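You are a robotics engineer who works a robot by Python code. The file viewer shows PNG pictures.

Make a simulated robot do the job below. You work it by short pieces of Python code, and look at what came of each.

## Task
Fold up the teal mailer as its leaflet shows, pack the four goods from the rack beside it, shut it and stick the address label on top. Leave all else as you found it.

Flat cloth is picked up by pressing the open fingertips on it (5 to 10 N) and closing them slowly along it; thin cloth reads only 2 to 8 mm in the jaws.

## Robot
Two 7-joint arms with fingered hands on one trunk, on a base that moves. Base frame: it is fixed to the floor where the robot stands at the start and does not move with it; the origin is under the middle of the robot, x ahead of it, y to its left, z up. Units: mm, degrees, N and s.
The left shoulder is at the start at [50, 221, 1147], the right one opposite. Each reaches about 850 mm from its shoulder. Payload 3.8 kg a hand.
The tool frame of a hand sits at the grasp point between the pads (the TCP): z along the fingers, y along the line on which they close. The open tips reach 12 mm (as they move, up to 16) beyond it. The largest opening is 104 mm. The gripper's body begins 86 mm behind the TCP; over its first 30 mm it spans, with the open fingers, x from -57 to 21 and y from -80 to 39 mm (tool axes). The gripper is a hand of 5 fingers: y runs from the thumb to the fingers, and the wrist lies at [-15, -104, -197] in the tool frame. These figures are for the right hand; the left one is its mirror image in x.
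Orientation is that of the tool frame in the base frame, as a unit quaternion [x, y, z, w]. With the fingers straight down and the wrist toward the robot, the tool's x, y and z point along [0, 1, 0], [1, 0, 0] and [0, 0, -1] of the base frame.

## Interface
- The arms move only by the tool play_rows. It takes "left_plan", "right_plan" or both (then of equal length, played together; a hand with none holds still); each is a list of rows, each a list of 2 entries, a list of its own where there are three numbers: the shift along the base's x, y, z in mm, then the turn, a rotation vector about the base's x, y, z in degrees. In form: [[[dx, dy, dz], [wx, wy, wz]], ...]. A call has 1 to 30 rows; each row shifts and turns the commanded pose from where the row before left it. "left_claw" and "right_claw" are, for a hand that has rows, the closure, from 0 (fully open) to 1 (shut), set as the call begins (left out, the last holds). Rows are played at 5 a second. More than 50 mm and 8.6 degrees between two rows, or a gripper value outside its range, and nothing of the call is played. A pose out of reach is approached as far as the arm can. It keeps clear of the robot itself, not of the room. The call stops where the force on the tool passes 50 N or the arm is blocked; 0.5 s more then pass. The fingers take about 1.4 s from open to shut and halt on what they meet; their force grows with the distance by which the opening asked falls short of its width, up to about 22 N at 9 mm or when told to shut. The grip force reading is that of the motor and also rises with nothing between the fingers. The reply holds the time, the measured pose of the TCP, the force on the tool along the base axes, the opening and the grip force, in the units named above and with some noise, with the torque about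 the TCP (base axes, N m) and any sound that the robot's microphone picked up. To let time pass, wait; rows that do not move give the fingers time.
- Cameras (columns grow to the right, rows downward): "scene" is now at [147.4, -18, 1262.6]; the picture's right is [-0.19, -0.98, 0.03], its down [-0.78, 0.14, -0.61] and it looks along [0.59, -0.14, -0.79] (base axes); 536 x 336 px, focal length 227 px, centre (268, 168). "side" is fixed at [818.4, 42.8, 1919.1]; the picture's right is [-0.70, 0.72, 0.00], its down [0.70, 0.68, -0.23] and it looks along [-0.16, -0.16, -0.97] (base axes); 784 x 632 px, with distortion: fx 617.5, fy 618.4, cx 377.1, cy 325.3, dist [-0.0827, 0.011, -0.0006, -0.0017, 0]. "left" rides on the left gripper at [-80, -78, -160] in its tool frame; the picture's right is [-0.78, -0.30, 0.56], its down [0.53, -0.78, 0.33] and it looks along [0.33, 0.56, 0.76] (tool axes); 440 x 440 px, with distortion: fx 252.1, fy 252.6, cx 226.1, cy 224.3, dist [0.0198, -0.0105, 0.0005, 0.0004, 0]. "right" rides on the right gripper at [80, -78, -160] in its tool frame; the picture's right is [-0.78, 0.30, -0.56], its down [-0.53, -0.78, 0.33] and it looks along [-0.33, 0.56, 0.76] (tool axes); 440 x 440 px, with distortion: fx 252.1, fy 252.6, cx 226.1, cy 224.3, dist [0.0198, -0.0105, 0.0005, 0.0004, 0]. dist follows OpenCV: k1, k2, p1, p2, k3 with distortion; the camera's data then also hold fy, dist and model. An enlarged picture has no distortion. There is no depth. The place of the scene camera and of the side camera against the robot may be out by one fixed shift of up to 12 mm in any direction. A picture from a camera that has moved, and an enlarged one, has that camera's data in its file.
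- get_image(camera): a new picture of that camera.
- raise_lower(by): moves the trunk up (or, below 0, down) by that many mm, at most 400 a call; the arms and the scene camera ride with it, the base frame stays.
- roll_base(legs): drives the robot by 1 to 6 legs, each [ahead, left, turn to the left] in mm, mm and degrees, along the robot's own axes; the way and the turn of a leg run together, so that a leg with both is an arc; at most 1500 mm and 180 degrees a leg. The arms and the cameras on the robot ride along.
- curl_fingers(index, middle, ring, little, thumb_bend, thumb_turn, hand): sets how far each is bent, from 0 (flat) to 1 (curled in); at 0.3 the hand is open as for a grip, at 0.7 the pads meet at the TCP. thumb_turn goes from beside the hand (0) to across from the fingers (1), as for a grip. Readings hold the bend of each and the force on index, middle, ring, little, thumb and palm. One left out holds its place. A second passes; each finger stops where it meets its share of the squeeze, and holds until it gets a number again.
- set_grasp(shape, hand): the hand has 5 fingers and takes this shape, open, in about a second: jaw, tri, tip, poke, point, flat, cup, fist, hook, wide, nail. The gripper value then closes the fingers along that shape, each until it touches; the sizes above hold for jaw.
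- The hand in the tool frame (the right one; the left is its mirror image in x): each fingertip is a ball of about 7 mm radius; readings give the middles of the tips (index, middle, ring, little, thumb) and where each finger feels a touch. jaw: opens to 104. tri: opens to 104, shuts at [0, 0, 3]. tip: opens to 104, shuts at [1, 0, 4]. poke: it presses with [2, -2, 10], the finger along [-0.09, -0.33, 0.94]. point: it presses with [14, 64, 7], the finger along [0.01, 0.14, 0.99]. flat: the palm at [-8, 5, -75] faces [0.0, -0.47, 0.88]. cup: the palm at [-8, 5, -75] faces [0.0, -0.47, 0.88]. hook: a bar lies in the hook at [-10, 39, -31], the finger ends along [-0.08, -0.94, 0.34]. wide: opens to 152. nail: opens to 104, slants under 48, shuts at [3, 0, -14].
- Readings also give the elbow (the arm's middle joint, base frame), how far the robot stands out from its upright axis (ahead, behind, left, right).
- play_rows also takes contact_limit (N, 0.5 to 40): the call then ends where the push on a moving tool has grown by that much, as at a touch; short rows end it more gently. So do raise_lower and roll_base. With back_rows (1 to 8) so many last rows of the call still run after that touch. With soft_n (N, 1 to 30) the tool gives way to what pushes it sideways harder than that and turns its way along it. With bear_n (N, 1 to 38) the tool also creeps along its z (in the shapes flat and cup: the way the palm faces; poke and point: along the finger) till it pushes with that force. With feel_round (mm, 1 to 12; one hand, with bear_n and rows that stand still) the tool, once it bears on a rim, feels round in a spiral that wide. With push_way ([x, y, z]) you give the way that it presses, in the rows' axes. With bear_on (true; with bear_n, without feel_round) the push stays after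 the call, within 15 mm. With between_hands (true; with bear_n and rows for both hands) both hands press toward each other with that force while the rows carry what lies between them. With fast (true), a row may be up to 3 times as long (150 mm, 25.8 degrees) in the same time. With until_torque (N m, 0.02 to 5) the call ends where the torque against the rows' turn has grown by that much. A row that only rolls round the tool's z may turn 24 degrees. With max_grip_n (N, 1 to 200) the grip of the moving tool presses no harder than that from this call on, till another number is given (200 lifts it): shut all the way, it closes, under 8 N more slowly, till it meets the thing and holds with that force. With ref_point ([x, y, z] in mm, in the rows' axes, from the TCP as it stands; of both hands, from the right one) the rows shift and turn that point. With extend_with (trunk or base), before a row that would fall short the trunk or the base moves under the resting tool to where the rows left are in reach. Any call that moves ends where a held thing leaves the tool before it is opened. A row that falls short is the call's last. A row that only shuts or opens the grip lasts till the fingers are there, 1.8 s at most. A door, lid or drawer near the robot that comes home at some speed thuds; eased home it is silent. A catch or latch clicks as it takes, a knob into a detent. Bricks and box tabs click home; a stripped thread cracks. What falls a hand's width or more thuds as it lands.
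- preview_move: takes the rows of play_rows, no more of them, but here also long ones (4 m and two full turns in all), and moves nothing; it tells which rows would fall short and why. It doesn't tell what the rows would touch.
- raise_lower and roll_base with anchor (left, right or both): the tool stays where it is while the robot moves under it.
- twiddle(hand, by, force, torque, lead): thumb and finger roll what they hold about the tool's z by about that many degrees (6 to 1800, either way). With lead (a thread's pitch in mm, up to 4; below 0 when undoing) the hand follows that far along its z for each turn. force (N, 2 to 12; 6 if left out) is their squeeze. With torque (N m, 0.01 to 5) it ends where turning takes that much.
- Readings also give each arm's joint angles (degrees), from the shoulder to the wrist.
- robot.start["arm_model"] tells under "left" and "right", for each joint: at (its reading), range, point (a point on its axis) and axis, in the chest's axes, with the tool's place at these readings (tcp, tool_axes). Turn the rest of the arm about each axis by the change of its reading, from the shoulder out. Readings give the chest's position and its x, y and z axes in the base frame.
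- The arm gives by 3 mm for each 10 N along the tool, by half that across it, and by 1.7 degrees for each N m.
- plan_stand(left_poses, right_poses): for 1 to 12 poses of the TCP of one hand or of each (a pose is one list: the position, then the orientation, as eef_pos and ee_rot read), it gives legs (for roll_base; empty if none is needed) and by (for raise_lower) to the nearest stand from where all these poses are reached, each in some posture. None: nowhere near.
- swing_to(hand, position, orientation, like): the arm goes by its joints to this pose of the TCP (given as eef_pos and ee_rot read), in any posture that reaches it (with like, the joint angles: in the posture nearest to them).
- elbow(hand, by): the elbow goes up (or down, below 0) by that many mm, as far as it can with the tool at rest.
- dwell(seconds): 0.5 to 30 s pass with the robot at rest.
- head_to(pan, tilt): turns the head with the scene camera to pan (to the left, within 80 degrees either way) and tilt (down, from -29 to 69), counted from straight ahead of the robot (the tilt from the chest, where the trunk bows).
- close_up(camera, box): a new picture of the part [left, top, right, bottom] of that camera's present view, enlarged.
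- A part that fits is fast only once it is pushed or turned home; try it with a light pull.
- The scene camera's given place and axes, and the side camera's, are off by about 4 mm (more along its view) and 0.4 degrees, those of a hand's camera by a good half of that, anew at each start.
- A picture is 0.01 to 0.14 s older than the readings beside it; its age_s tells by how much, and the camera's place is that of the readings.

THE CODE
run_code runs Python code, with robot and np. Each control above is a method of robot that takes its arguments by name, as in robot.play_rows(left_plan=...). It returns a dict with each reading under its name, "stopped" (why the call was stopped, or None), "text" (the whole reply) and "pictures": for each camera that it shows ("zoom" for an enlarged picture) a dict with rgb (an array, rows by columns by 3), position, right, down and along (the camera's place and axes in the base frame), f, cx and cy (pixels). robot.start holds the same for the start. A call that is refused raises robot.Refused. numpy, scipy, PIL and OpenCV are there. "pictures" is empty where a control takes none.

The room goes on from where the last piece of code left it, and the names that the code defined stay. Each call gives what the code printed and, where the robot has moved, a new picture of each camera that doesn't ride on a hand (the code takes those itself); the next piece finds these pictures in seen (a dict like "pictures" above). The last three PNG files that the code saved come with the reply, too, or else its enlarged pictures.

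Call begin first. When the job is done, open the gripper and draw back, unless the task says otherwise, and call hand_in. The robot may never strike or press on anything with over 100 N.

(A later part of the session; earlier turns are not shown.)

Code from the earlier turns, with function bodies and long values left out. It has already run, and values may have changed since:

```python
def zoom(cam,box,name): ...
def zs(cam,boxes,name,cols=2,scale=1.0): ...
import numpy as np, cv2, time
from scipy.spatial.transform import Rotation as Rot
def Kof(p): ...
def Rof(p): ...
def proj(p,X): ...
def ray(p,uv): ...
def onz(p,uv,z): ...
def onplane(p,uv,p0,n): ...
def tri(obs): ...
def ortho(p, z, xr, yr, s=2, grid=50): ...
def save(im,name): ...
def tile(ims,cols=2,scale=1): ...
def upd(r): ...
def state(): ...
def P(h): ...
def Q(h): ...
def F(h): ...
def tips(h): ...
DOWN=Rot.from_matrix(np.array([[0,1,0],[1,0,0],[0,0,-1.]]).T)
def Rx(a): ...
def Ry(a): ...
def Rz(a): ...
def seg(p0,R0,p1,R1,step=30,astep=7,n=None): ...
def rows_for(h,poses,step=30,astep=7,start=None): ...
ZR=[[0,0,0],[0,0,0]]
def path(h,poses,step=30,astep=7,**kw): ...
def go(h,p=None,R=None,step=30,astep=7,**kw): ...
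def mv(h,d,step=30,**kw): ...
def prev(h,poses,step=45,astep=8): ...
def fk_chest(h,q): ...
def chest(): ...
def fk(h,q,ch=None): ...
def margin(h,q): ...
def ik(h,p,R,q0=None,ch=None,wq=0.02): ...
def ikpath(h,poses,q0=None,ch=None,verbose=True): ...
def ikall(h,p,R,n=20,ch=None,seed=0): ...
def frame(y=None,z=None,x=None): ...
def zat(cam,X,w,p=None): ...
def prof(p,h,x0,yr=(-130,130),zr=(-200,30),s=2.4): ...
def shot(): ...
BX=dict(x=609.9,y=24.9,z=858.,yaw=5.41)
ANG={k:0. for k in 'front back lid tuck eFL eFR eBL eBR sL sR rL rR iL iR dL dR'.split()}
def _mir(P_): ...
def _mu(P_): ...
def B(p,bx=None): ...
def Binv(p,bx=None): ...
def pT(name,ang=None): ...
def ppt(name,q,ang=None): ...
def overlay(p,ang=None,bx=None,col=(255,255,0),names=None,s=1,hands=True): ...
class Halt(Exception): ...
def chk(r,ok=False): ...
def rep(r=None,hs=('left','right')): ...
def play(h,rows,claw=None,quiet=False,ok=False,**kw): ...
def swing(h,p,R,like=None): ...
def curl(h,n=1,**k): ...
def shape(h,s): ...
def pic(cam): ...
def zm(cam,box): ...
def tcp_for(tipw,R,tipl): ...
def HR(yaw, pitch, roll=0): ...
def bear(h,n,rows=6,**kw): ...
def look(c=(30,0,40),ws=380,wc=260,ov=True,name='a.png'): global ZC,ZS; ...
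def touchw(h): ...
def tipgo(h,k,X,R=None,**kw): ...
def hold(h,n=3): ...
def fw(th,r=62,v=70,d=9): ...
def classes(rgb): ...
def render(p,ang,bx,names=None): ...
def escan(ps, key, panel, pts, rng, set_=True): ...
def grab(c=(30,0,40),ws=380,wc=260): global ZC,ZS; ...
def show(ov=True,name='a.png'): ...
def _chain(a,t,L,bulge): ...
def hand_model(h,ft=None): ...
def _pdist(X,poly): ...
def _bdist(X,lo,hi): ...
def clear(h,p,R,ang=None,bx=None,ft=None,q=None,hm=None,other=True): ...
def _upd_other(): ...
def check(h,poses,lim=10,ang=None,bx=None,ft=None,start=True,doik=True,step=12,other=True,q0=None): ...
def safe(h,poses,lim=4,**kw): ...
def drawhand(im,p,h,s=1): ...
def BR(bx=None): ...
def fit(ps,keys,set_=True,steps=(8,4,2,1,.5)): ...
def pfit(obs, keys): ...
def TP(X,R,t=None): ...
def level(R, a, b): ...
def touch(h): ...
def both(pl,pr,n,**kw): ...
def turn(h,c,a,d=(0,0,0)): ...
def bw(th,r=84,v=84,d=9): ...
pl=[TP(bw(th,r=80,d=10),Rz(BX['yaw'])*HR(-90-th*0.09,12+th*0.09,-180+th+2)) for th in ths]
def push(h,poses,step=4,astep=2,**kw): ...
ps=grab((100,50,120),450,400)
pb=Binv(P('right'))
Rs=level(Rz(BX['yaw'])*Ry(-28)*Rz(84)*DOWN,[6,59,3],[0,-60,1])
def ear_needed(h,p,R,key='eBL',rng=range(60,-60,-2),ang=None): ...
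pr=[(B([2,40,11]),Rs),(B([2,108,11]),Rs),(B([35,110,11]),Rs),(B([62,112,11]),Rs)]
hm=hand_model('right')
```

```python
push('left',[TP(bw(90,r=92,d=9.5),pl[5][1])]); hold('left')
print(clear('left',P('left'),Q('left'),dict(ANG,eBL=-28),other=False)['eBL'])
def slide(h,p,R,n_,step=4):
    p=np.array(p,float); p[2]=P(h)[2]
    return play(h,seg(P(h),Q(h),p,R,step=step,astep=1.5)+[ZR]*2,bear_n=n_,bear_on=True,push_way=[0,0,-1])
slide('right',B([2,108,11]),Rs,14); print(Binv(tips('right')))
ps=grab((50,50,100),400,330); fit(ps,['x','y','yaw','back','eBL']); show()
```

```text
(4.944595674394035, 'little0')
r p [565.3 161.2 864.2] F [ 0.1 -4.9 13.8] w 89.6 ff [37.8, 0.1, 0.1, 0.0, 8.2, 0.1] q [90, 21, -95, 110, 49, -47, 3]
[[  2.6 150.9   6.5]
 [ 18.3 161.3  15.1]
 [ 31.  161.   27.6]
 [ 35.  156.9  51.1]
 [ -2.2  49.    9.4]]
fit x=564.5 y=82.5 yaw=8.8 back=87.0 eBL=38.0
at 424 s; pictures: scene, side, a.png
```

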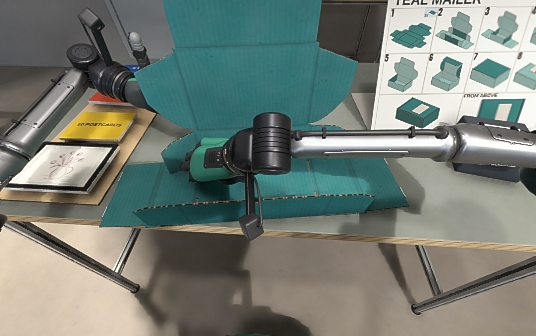

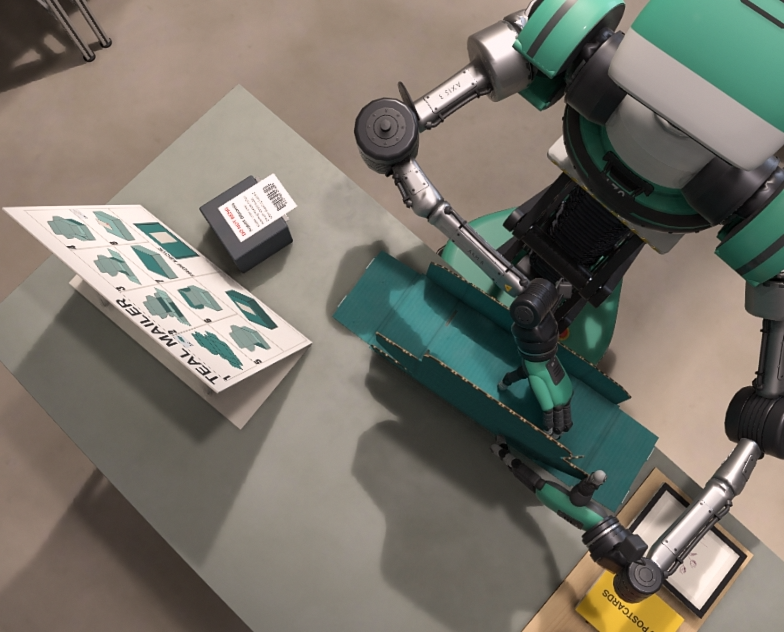

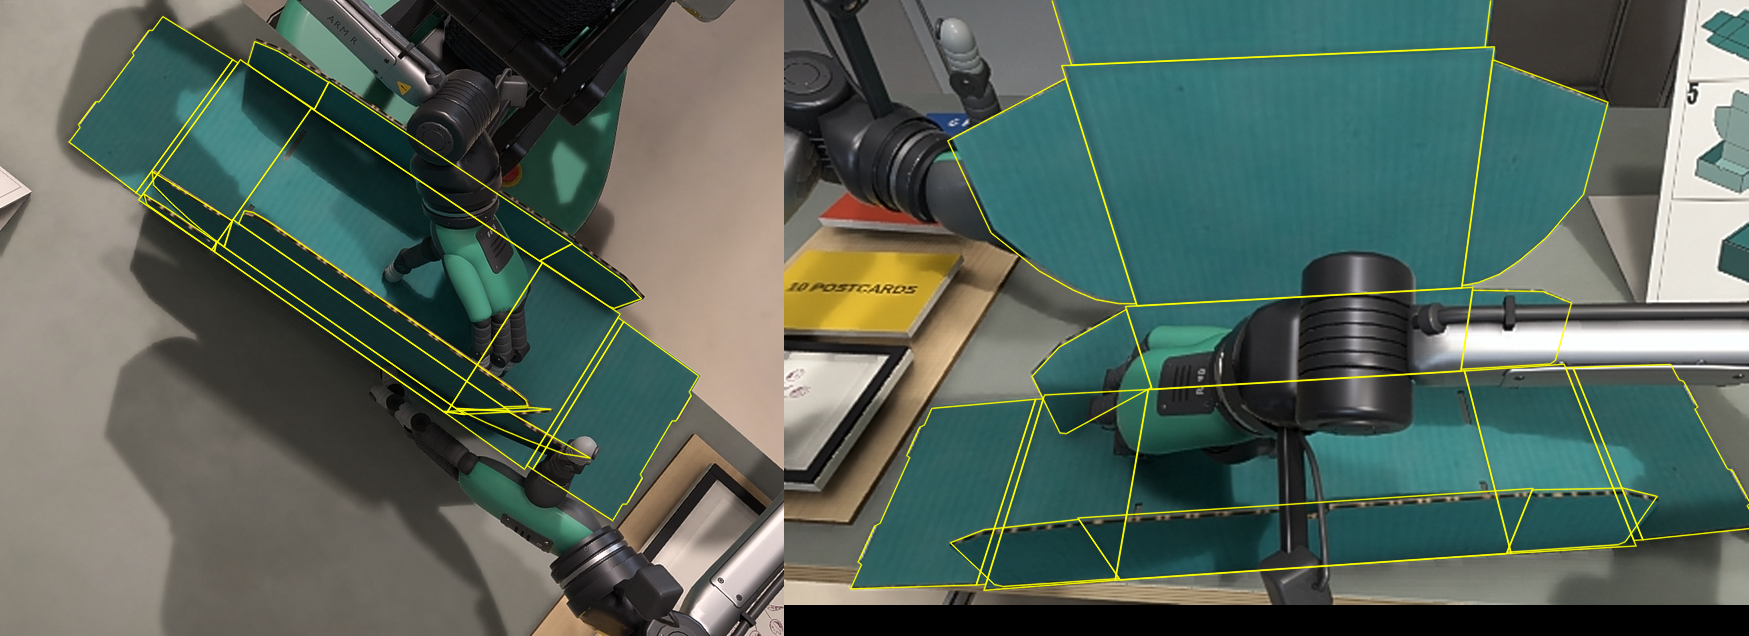

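```python
print(touch('right'),Binv(tips('right')))
def about(h,c,Rd): return (c+Rd.apply(P(h)-c),Rd*Q(h))
ax=BR().apply([1,0,0]); c=tips('right')[4]
p,R=about('right',c,Rot.from_rotvec(ax*np.radians(5)))
play('right',seg(P('right'),Q('right'),p+[0,-2,0],R,n=8)+[ZR]*2); print(touch('right'),Binv(tips('right'))); rep()
ps=grab((50,50,100),400,330); fit(ps,['x','y','yaw','back','eBL']); show()
```

```text
{'ix': [16.0, 130.0, 1.0], 'th': [6.0, 17.0, 1.0]} [[ 16.  124.3   6.5]
 [ 32.1 134.   15.1]
 [ 44.8 133.2  27.6]
 [ 48.6 128.9  51.1]
 [  6.9  22.7   9.4]]
r p [564.1 160.5 868.1] F [-2.6  2.  11.3] w 92.6 ff [0.0, 0.0, 0.1, 0.0, 10.8, 0.0] q [88, 24, -94, 112, 47, -43, 4]
{'th': [5.0, 17.0, 1.0]} [[ 14.8 135.7  17.6]
 [ 31.  133.   23.5]
 [ 43.7 131.2  35.8]
 [ 47.6 125.   58.9]
 [  6.2  22.8  10.4]]
l p [590.  215.4 977.1] F [0.5 0.2 0.6] w 176.1 ff [0.0, 0.0, 0.0, 0.0, 0.3, 0.0] q [55, 44, -30, 73, 124, -100, 11]
r p [564.1 160.5 868.1] F [-2.6  2.  11.3] w 92.6 ff [0.0, 0.0, 0.1, 0.0, 10.8, 0.0] q [88, 24, -94, 112, 47, -43, 4]
fit x=564.5 y=83.5 yaw=8.8 back=86.0 eBL=39.0
at 429 s; pictures: scene, side, a.png
```

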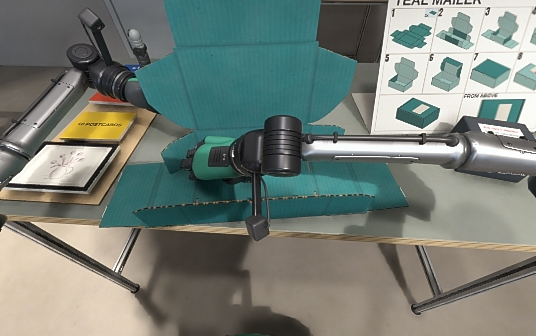

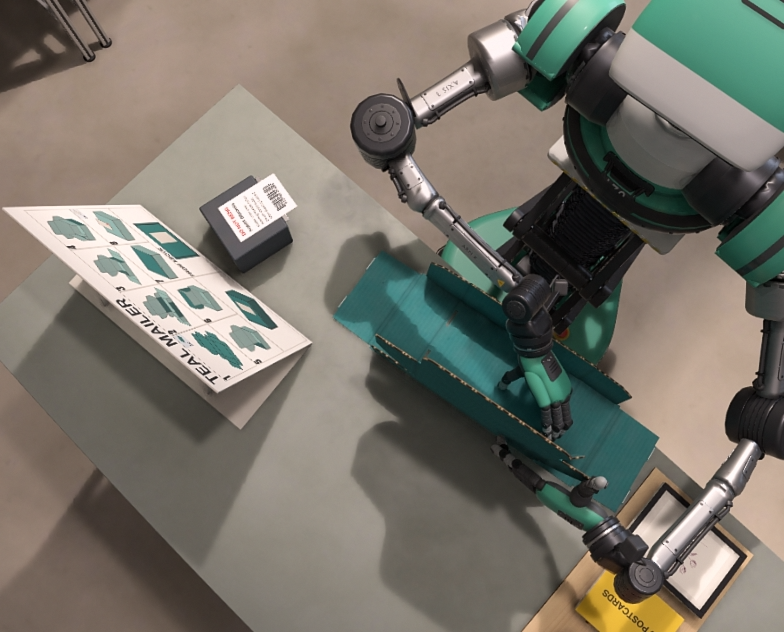

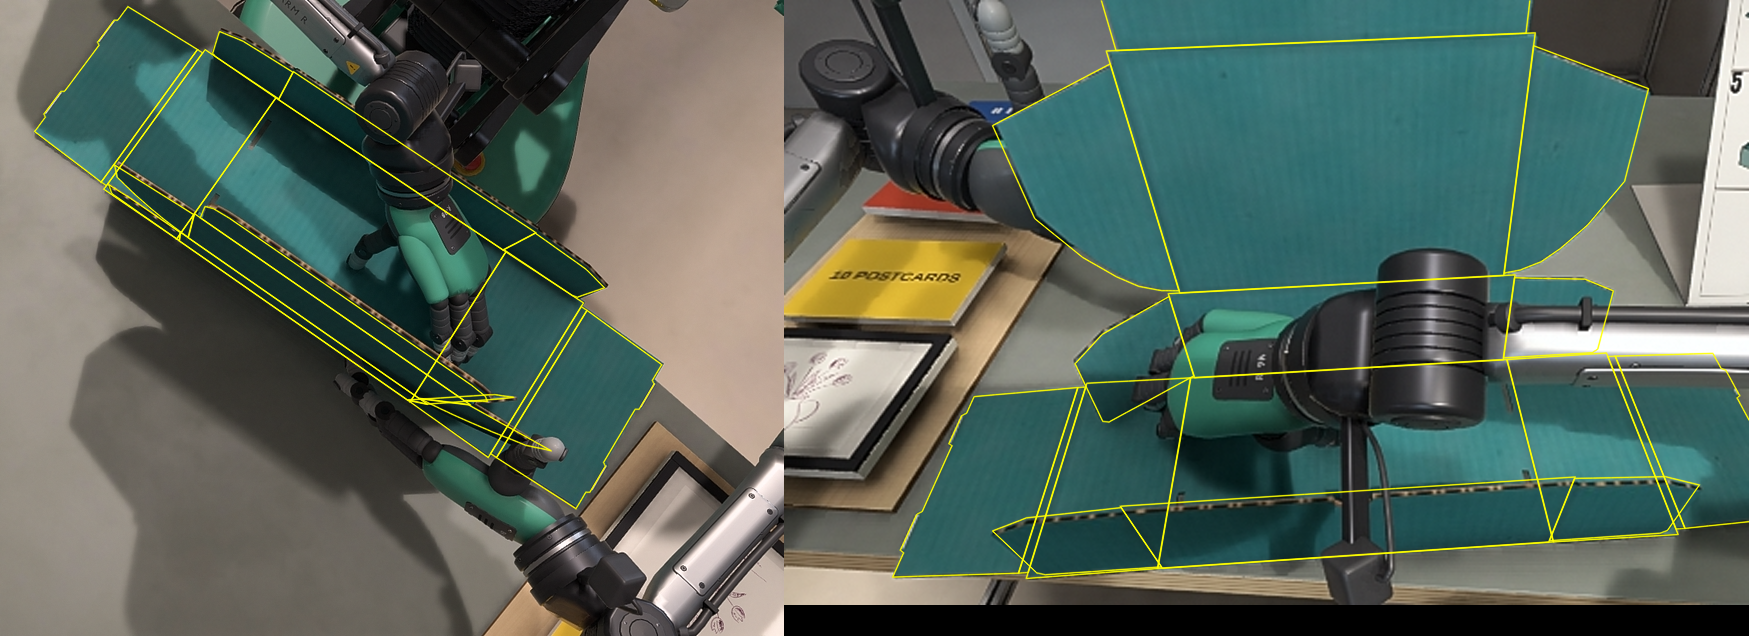

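```python
print(touch('left'),Binv(tips('left')))
bear('right',14,push_way=[0,0,-1])
push('left',[(P('left')+BR().apply([45,10,0]),Q('left'))],step=6); hold('left',8); rep(); print(touch('left'))
ps=grab((50,50,100),400,330); fit(ps,['x','y','yaw','back','lid','eBL','dL']); show()
```

```text
{'th': [89.0, 173.0, 216.0]} [[117.3  57.1 110.5]
 [ 97.8  57.1  97.4]
 [105.9  70.   78.8]
 [117.5  98.3  64.5]
 [ 93.  173.  259.3]]
r p [564.  160.6 867.9] F [-3.   2.7 13.4] w 93.6 ff [0.0, 0.0, 0.0, 0.0, 13.7, 0.2] q [88, 23, -94, 112, 47, -43, 4]
l p [632.7 230.9 976.5] F [0.3 0.2 0.2] w 174.1 ff [0.0, 0.1, 0.0, 0.0, 0.4, 0.1] q [65, 37, -33, 54, 120, -107, 5]
r p [564.  160.6 867.9] F [-1.8  2.7 13.5] w 93.6 ff [0.1, 0.0, 0.0, 0.0, 13.4, 0.0] q [88, 23, -94, 112, 47, -43, 4]
{'th': [136.0, 182.0, 203.0]}
fit x=563.5 y=83.5 yaw=8.8 back=78.0 lid=-5.0 eBL=34.0 dL=2.0
at 437 s; pictures: scene, side, a.png
```

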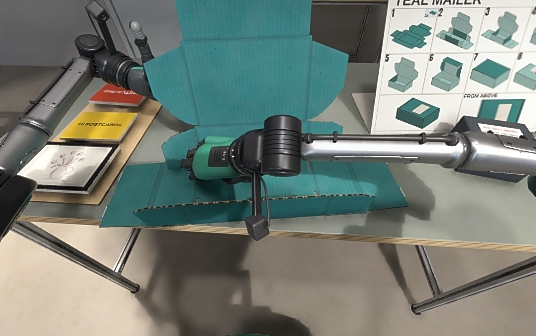

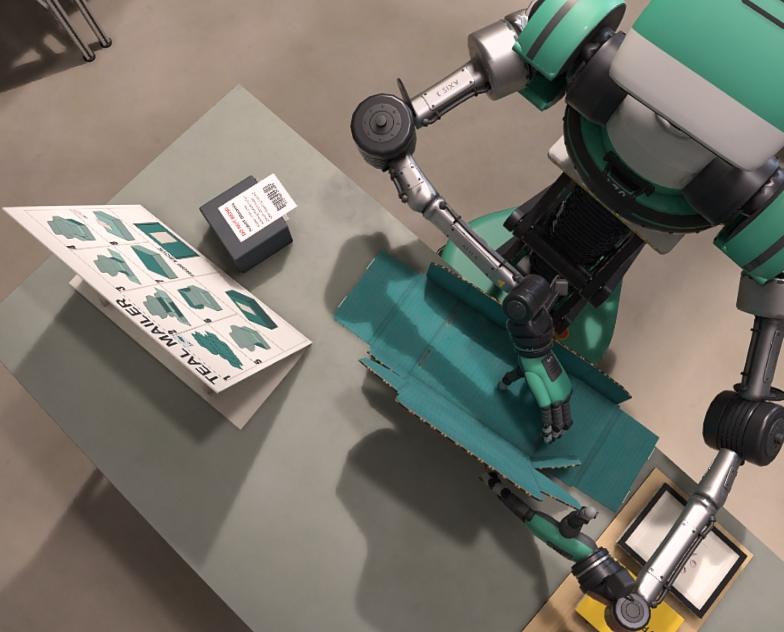

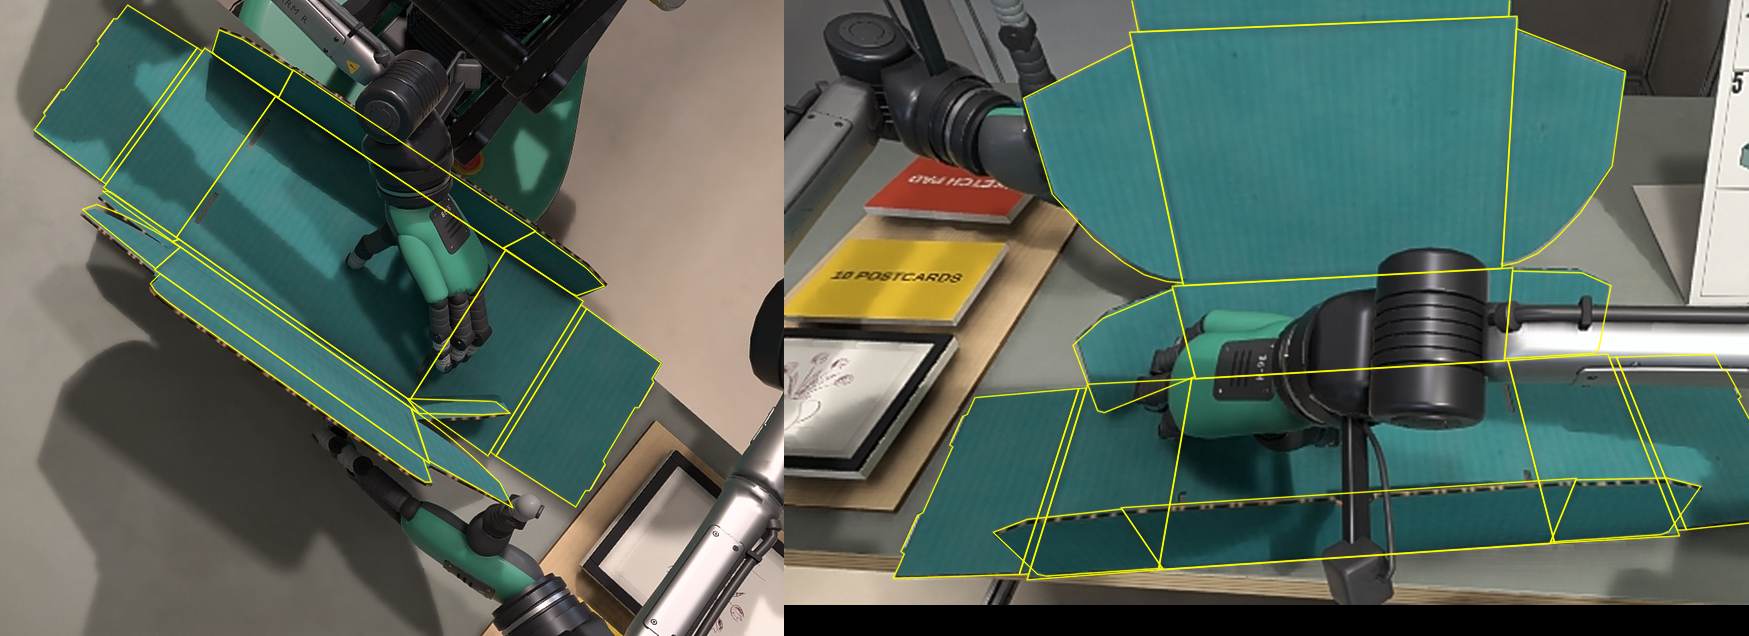

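```python
def bwp(th,r=84,v=84,d=9.5): return TP(bw(th,r=r,v=v,d=d),Rz(BX['yaw'])*HR(-90-min(th,100)*0.09,12+th*0.09,-180+th+2))
push('left',[bwp(66,90,d=12),bwp(78,90),bwp(90,90)],step=6,astep=3); hold('left'); print(touch('left'))
ANG.update(back=90,lid=1,dL=6,eBL=38)
Rs=Q('right'); pb=Binv(P('right')); print(pb)
pr=[(B([2,pb[1]+8,pb[2]]),Rs),(B([0,112,pb[2]]),Rs),(B([35,114,pb[2]]),Rs),(B([63,116,pb[2]]),Rs)]
check('right',pr,ang=[dict(ANG,eBL=a) for a in (38,38,10,-26)],lim=10)
slide('right',*pr[0],12); slide('right',*pr[1],12); print(Binv(tips('right')))
ps=grab((50,50,100),400,330); fit(ps,['x','y','yaw','back','eBL']); show()
```

```text
{'mid': [84.0, 85.0, 92.0]}
[11.6 75.8 15.6]
0 [553. 167. 868.] q [88, 22, -94, 113, 45, -45, 7] err 0 marg 31 floor:thumb_tip 2 sL:index_tip 9 table:thumb_tip 4
1 [546. 194. 868.] q [87, 17, -93, 110, 43, -47, 8] err 0 marg 34 floor:thumb_tip 2 eBL:ring_tip 6 sL:index_tip 9 table:thumb_tip 4
2 [581. 201. 868.] q [88, 15, -93, 102, 49, -43, 3] err 0 marg 38 floor:thumb_tip 2 eBL:little_tip -3 sL:index_tip 9 table:thumb_tip 4
3 [608. 208. 868.] q [89, 13, -93, 96, 54, -40, -3] err 0 marg 36 floor:thumb_tip 2 lid:palm 6 eBL:little_tip -5 sL:index_tip 9 dL:little0 -7 table:thumb_tip 4 otherarm:little2 7
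r p [555.8 166.5 865.2] F [ 2.5 -1.5 10.6] w 95.3 ff [0.0, 0.1, 0.1, 0.0, 10.7, 0.1] q [87, 23, -94, 112, 45, -44, 5]
r p [546.7 191.7 864.3] F [ 1.6 -5.3 12.6] w 96.0 ff [0.0, 0.0, 0.0, 0.0, 12.3, 0.1] q [86, 17, -93, 110, 43, -48, 8]
[[  3.3 168.1  13.1]
 [ 19.4 165.5  19. ]
 [ 32.1 163.8  31.5]
 [ 35.8 157.8  54.7]
 [ -4.   47.7   8.2]]
fit x=558.5 y=85.5 yaw=9.3 back=88.0 eBL=40.0
at 449 s; pictures: scene, side, a.png
```

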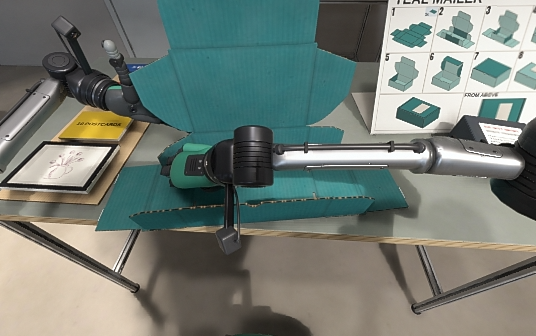

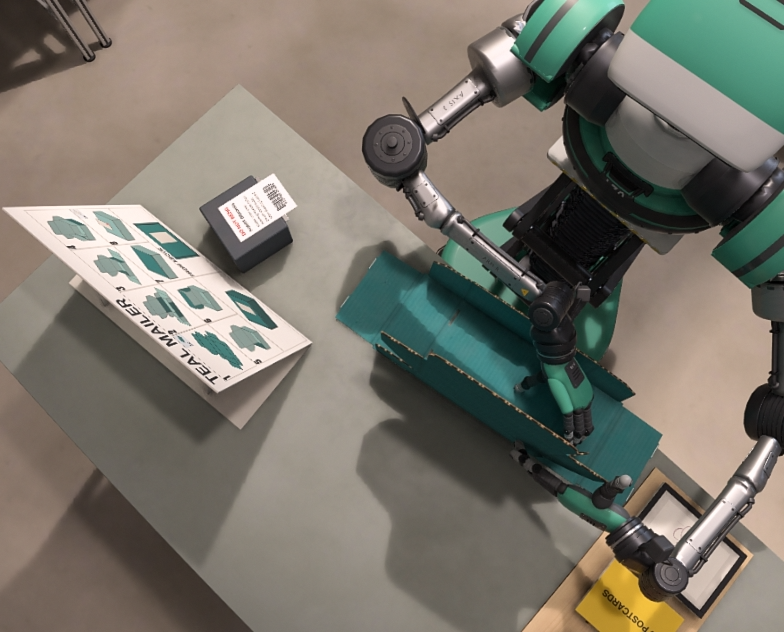

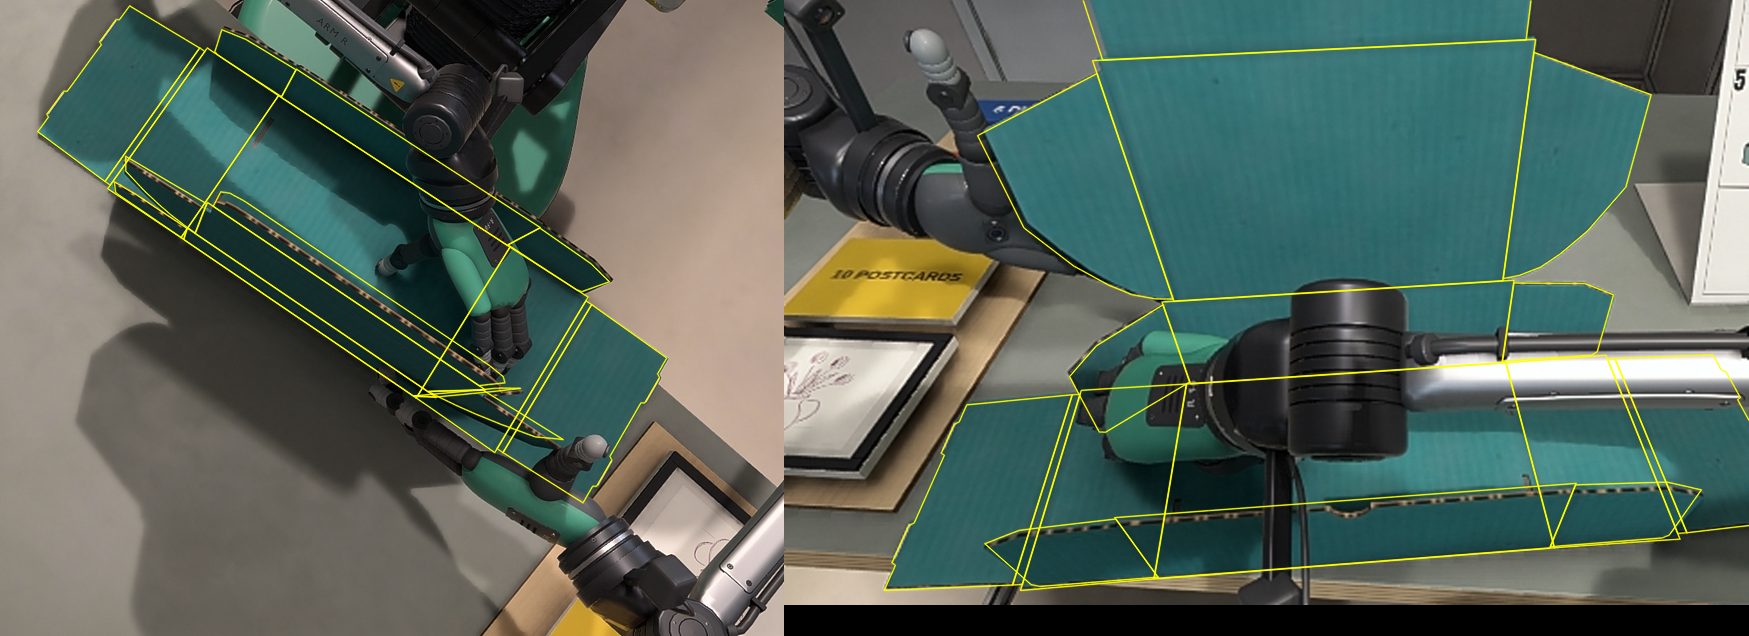

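```python
push('left',[bwp(89.5,92)],step=3); hold('left'); print(touch('left'))
pb=Binv(P('right')); print(pb)
slide('right',B([35,113,0]),Rs,12); print(Binv(tips('right')),touch('right'))
ANG.update(eBL=8)
ps=grab((50,50,100),400,330); fit(ps,['x','y','yaw','back','eBL']); 
slide('right',B([57,114,0]),Rs,12); print(Binv(tips('right')),touch('right')); rep(); print(touch('left'))
ANG.update(eBL=-22)
ps=grab((50,50,100),400,330); fit(ps,['x','y','yaw','back','eBL','dL']); show()
z=zat('side',B([90,160,50]),130); save(tile([z,overlay(z)],2),'b.png')
```

```text
{'mid': [84.0, 85.0, 95.0]}
[  4. 108.  13.]
r p [571.9 202.6 869.3] F [-5.1 -2.8 12.2] w 94.4 ff [0.0, 0.1, 0.1, 0.6, 12.2, 0.1] q [87, 15, -92, 103, 48, -45, 4]
[[ 36.7 171.9  18.5]
 [ 52.8 168.9  24.2]
 [ 65.7 166.9  36.4]
 [ 71.1 161.1  59.9]
 [ 22.4  54.7  10.7]] {'lit': [77.0, 167.0, 60.0], 'th': [22.0, 48.0, 2.0]}
fit x=558.5 y=86.5 yaw=9.3 back=91.0 eBL=7.0
r p [595.  209.3 869.1] F [-6.8 -2.2 11.5] w 94.4 ff [0.0, 0.1, 0.0, 2.8, 12.2, 0.0] q [88, 13, -92, 98, 51, -42, 0]
[[ 60.1 173.8  18.6]
 [ 76.1 170.9  24.5]
 [ 88.9 168.9  36.9]
 [ 91.8 164.2  60.7]
 [ 47.6  56.1   9. ]] {'lit': [82.0, 141.0, 91.0], 'th': [46.0, 50.0, 2.0]}
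l p [564.9 240.6 977.6] F [ 3.8  0.2 -0.5] w 174.4 ff [0.0, 3.2, 0.0, 0.1, 0.0, 0.0] q [47, 52, -25, 81, 128, -98, 13]
r p [595.  209.3 869.1] F [-6.8 -2.2 11.5] w 94.4 ff [0.0, 0.1, 0.0, 2.8, 12.2, 0.0] q [88, 13, -92, 98, 51, -42, 0]
{'mid': [87.0, 83.0, 98.0]}
fit x=558.5 y=87.5 yaw=9.3 back=90.5 eBL=-25.0 dL=-2.0
at 461 s; pictures: scene, side, a.png, b.png
```

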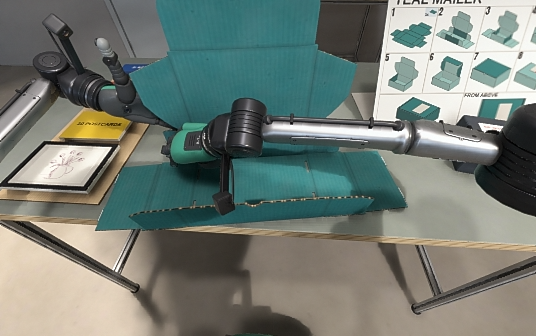

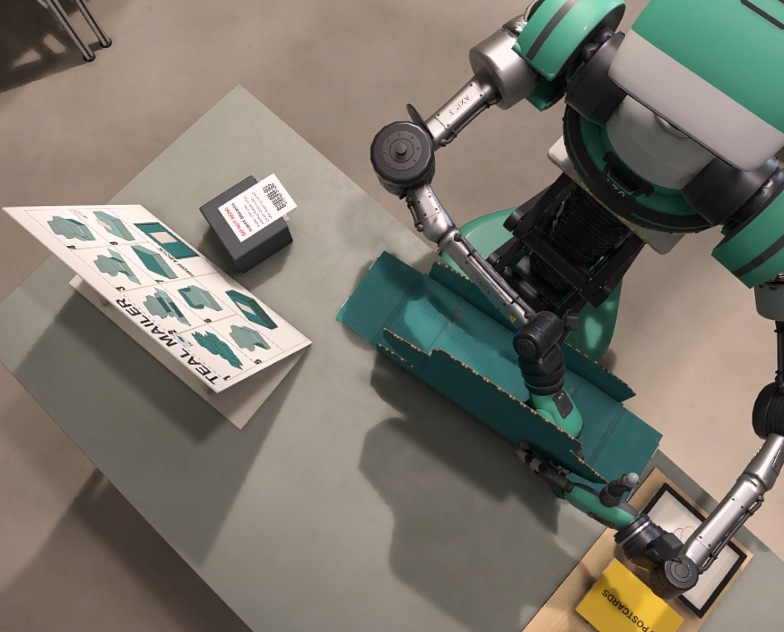

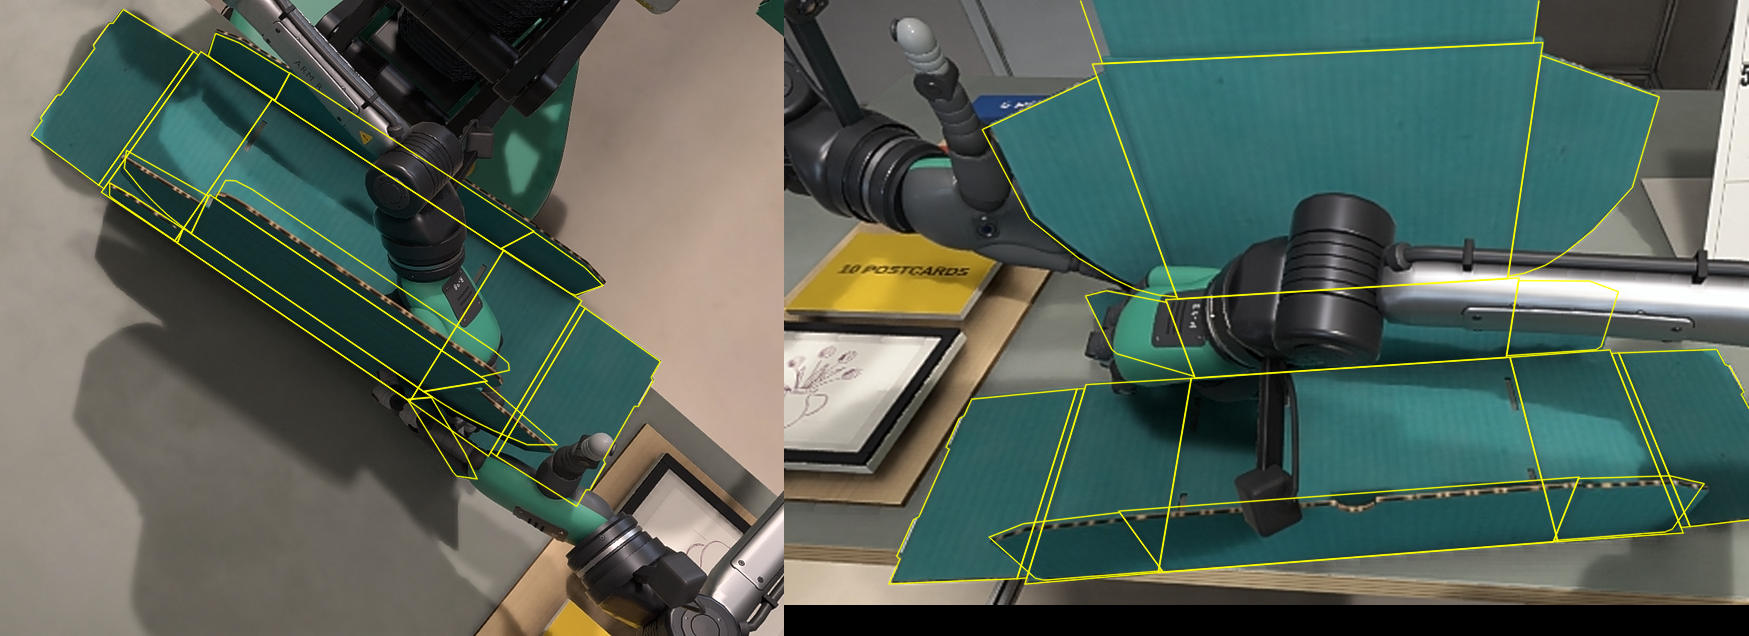

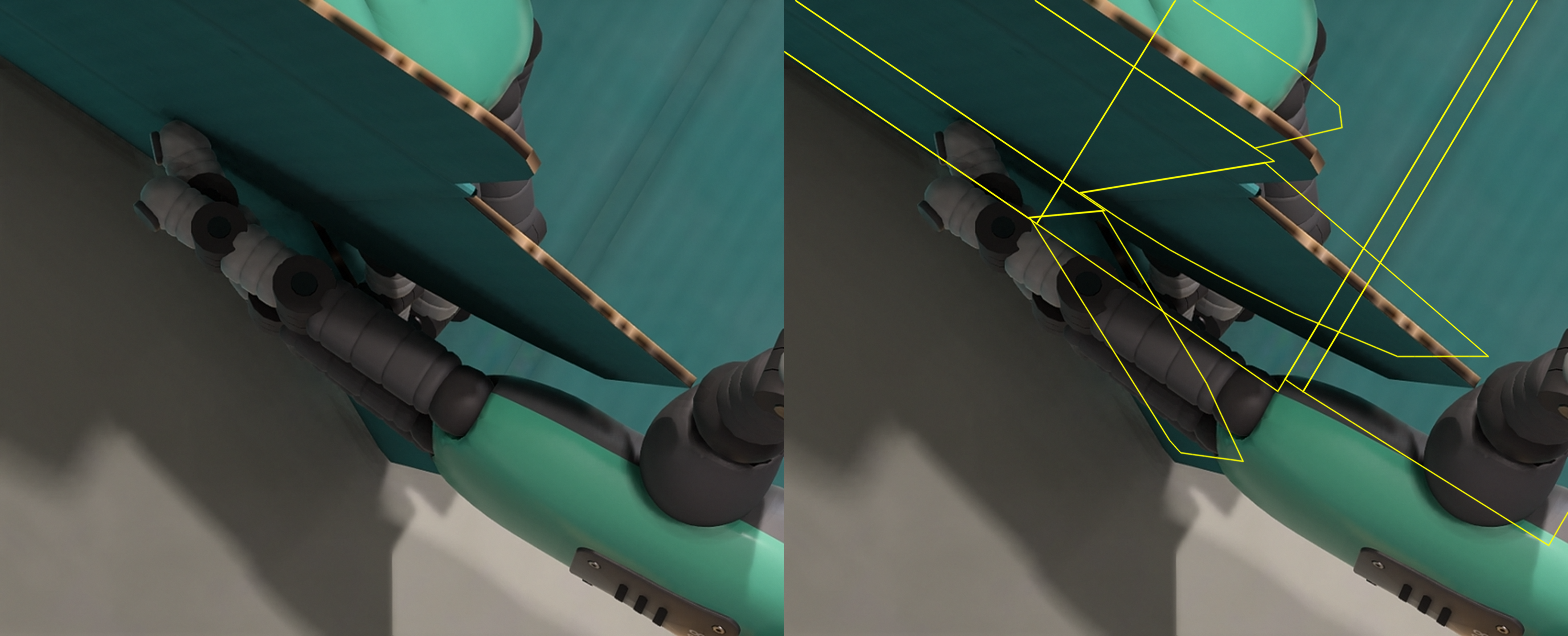

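```python
slide('right',B([32,112,0]),Rs,13)
ANG.update(eBL=-3)
ps=grab((50,50,100),400,330); fit(ps,['x','y','yaw','back','eBL','dL'])
push('left',[bwp(78,90),bwp(66,90),bwp(50,90,d=14)],step=6,astep=3); hold('left')
ANG.update(back=60,lid=0)
mv('right',[0,0,25],step=8)
ps=grab((50,50,100),400,330); fit(ps,['x','y','yaw','back','lid','eBL','dL','front']); show()
Rh3=level(Rz(BX['yaw'])*Ry(-27)*Rz(87)*DOWN,[6,59,3],[0,-60,1])
pr=[(B([-12,15,45]),Rh3),(B([-12,15,11]),Rh3)]
check('right',pr); check('right',pr[1:],start=False,ang=dict(ANG,back=120,lid=2),lim=25)
```

```text
r p [578.1 202.7 864. ] F [ 3.6  1.7 12.6] w 93.7 ff [0.0, 0.1, 0.1, 0.0, 12.5, 0.0] q [87, 15, -92, 103, 47, -44, 2]
fit x=554.5 y=85.5 yaw=9.9 back=88.5 eBL=-9.0 dL=2.0
r p [576.5 202.5 882.6] F [0.7 0.1 0.1] w 97.5 ff [0.0, 0.1, 0.0, 0.1, 0.0, 0.0] q [88, 16, -91, 104, 49, -44, 2]
fit x=556.0 y=86.0 yaw=9.8 back=66.0 lid=-3.0 eBL=-5.0 dL=0.0 front=84.0
0 [542.  99. 897.] q [93, 35, -92, 122, 62, -45, -10] err 0 marg 22 
1 [542.  99. 863.] q [89, 35, -94, 121, 56, -43, -9] err 0 marg 23 floor:thumb_tip -1 table:thumb_tip 1
0 [542.  99. 863.] q [90, 35, -95, 121, 56, -42, -9] err 0 marg 23 floor:thumb_tip -1 front:thumb0 13 back:little2 20 lid:wrist 5 tuck:wrist 3 dR:wrist 11 table:thumb_tip 1
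at 473 s; pictures: scene, side, a.png
```

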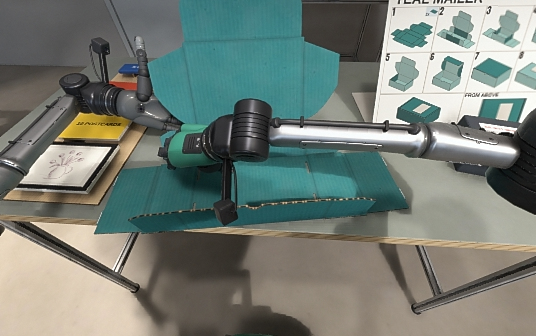

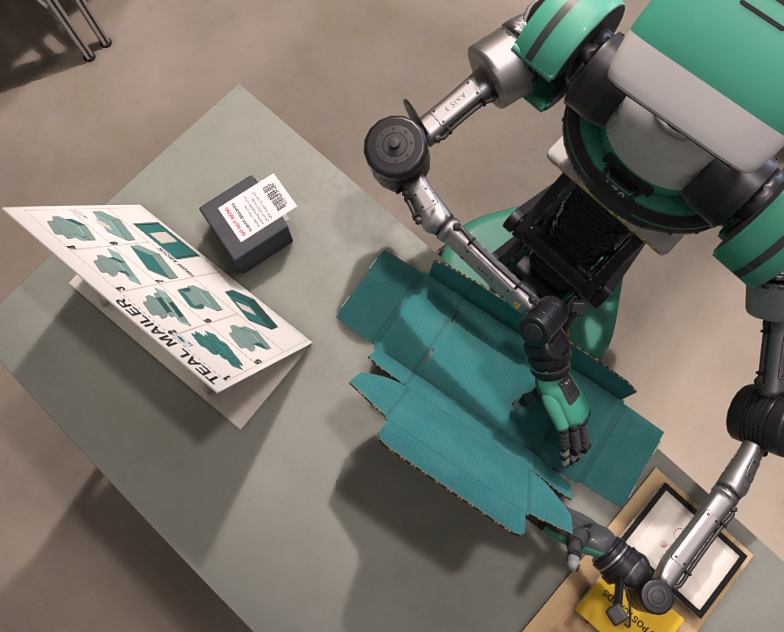

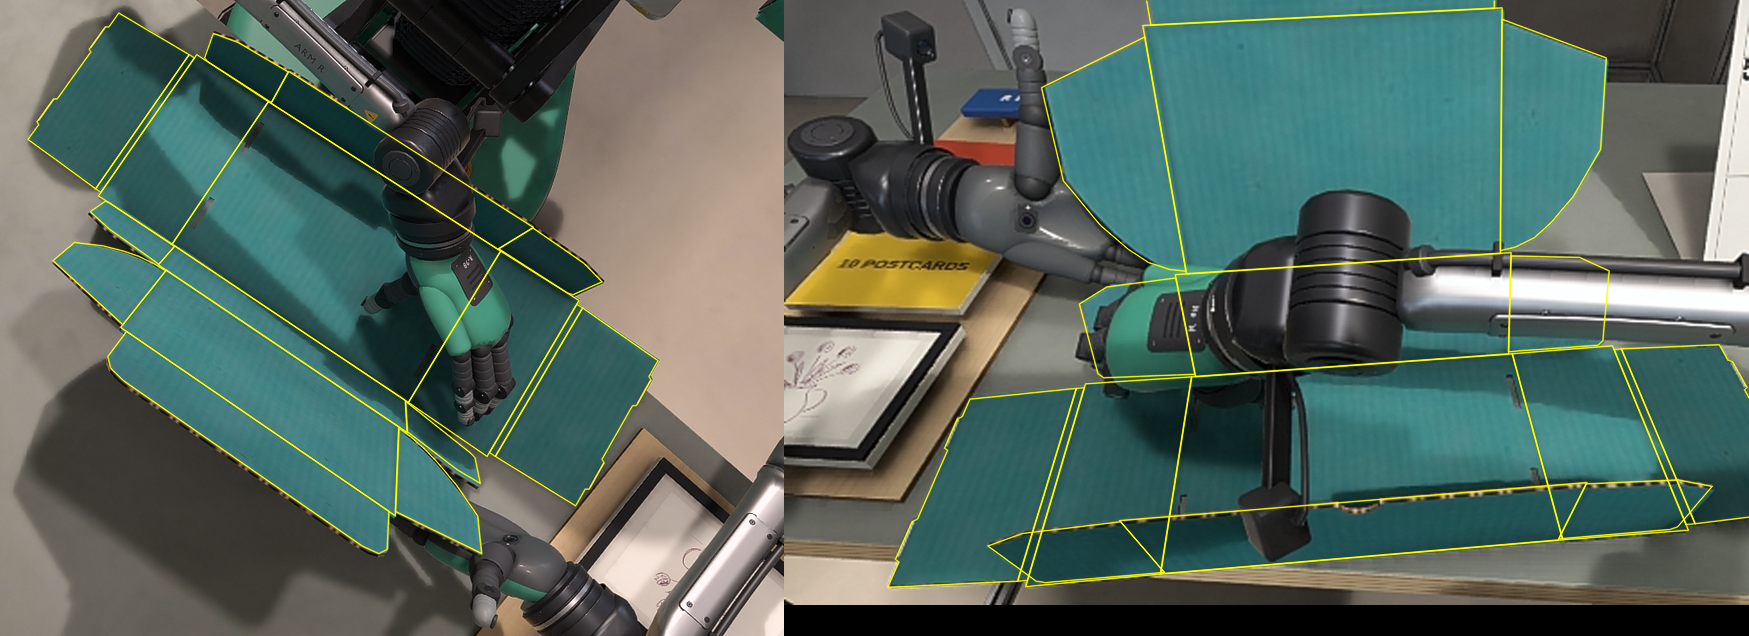

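```python
path('right',[(B([-14,25,45]),Rh3),(B([-14,25,24]),Rh3)],step=15,quiet=True)
go('right',B([-14,25,4]),Rh3,step=3,contact_limit=6,ok=True,quiet=True)
bear('right',18,push_way=[0,0,-1])
ths=(66,80,92,104,116)
pl=[bwp(th,r=78,v=78,d=9.5) for th in ths]
check('left',pl,ang=[dict(ANG,back=th,lid=0) for th in ths],lim=10)
push('left',pl[:4]); hold('left'); rep(); print(touch('left'))
ANG.update(back=104,lid=2); ps=grab((30,50,100),400,380); fit(ps,['x','y','yaw','back','lid','eBL','dL']); show()
```

```text
r p [535.8 106.2 861.7] F [-1.9 -1.9 18.4] w 95.2 ff [4.1, 0.0, 0.0, 0.0, 14.1, 0.0] q [89, 33, -94, 121, 54, -45, -7]
0 [600. 232. 974.] q [48, 48, -27, 72, 131, -95, 31] err 0 marg 20 back:middle_tip -4 lid:middle_tip -4 eBL:palm 2 dL:palm -4
1 [577. 234. 968.] q [46, 49, -26, 77, 129, -97, 19] err 0 marg 18 back:middle_tip -4 lid:middle_tip -4 dL:palm 6
2 [559. 237. 959.] q [44, 51, -24, 82, 126, -97, 9] err 0 marg 18 back:middle_tip -4 lid:middle_tip -3
3 [544. 240. 946.] q [42, 53, -22, 86, 124, -97, -1] err 0 marg 18 back:middle_tip -3 lid:middle_tip -3
4 [532. 242. 931.] q [38, 54, -20, 91, 121, -95, -11] err 0 marg 20 back:middle_tip -3 lid:middle_tip -3
l p [544.6 239.7 944.8] F [2.9 0.5 1.4] w 174.0 ff [0.0, 1.9, 0.0, 0.0, 0.1, 0.0] q [41, 52, -21, 86, 123, -97, 0]
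r p [535.9 105.9 861.7] F [-3.  -1.8 17.3] w 95.2 ff [3.6, 0.1, 0.0, 0.0, 13.6, 0.0] q [89, 33, -94, 121, 54, -45, -7]
{'mid': [65.0, 80.0, 78.0]}
fit x=556.0 y=86.5 yaw=9.8 back=104.0 lid=0.0 eBL=-6.0 dL=-1.0
at 492 s; pictures: scene, side, a.png
```

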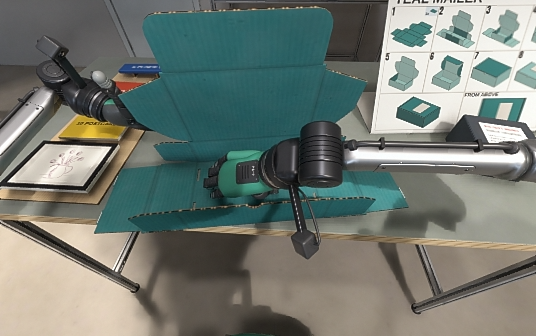

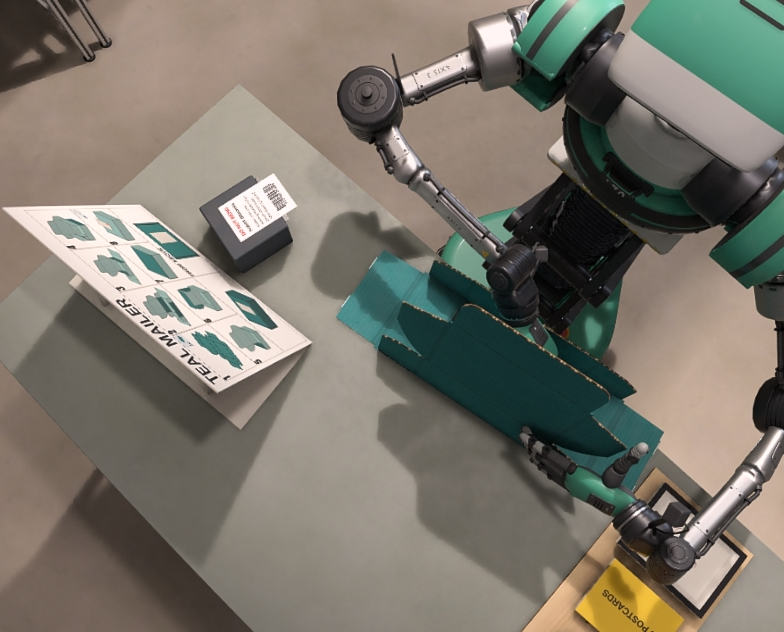

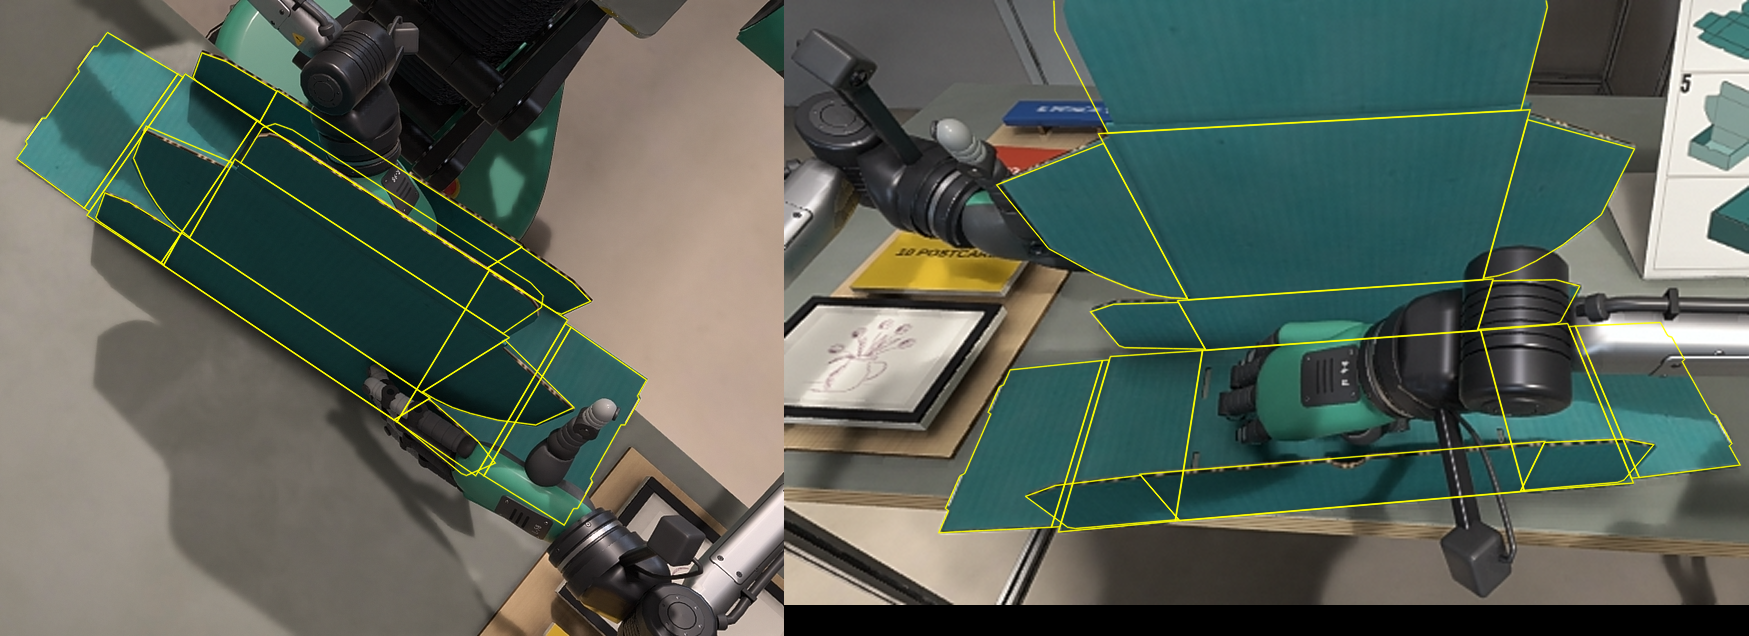

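```python
push('left',[bwp(114,r=76,v=78)]); hold('left',8); rep(); print(touch('left'))
ANG.update(back=114); ps=grab((30,50,100),400,380); fit(ps,['x','y','yaw','back','lid']); 
push('left',[bwp(100,r=78,v=78),bwp(85,r=78,v=78),bwp(70,r=80,v=80,d=12)],step=6,astep=3); hold('left',8); print(touch('left'))
ANG.update(back=88); ps=grab((30,50,100),400,380); fit(ps,['x','y','yaw','back','lid','eBL','eBR','dL','dR','tuck']); show()
```

```text
l p [534.8 242.4 932.9] F [ 1.8 -0.8  1.5] w 174.0 ff [0.1, 1.8, 0.0, 0.0, 0.0, 0.0] q [38, 53, -19, 90, 120, -96, -9]
r p [535.7 105.9 861.6] F [-2.6 -1.6 17.9] w 95.2 ff [3.4, 0.0, 0.0, 0.0, 13.7, 0.0] q [89, 33, -94, 121, 54, -45, -7]
{'mid': [53.0, 79.0, 75.0]}
fit x=556.0 y=86.5 yaw=9.8 back=107.5 lid=6.0
{'mid': [111.0, 79.0, 76.0]}
fit x=556.0 y=86.0 yaw=9.8 back=79.0 lid=4.0 eBL=-3.5 eBR=1.0 dL=11.0 dR=11.0 tuck=57.0
at 506 s; pictures: scene, side, a.png
```

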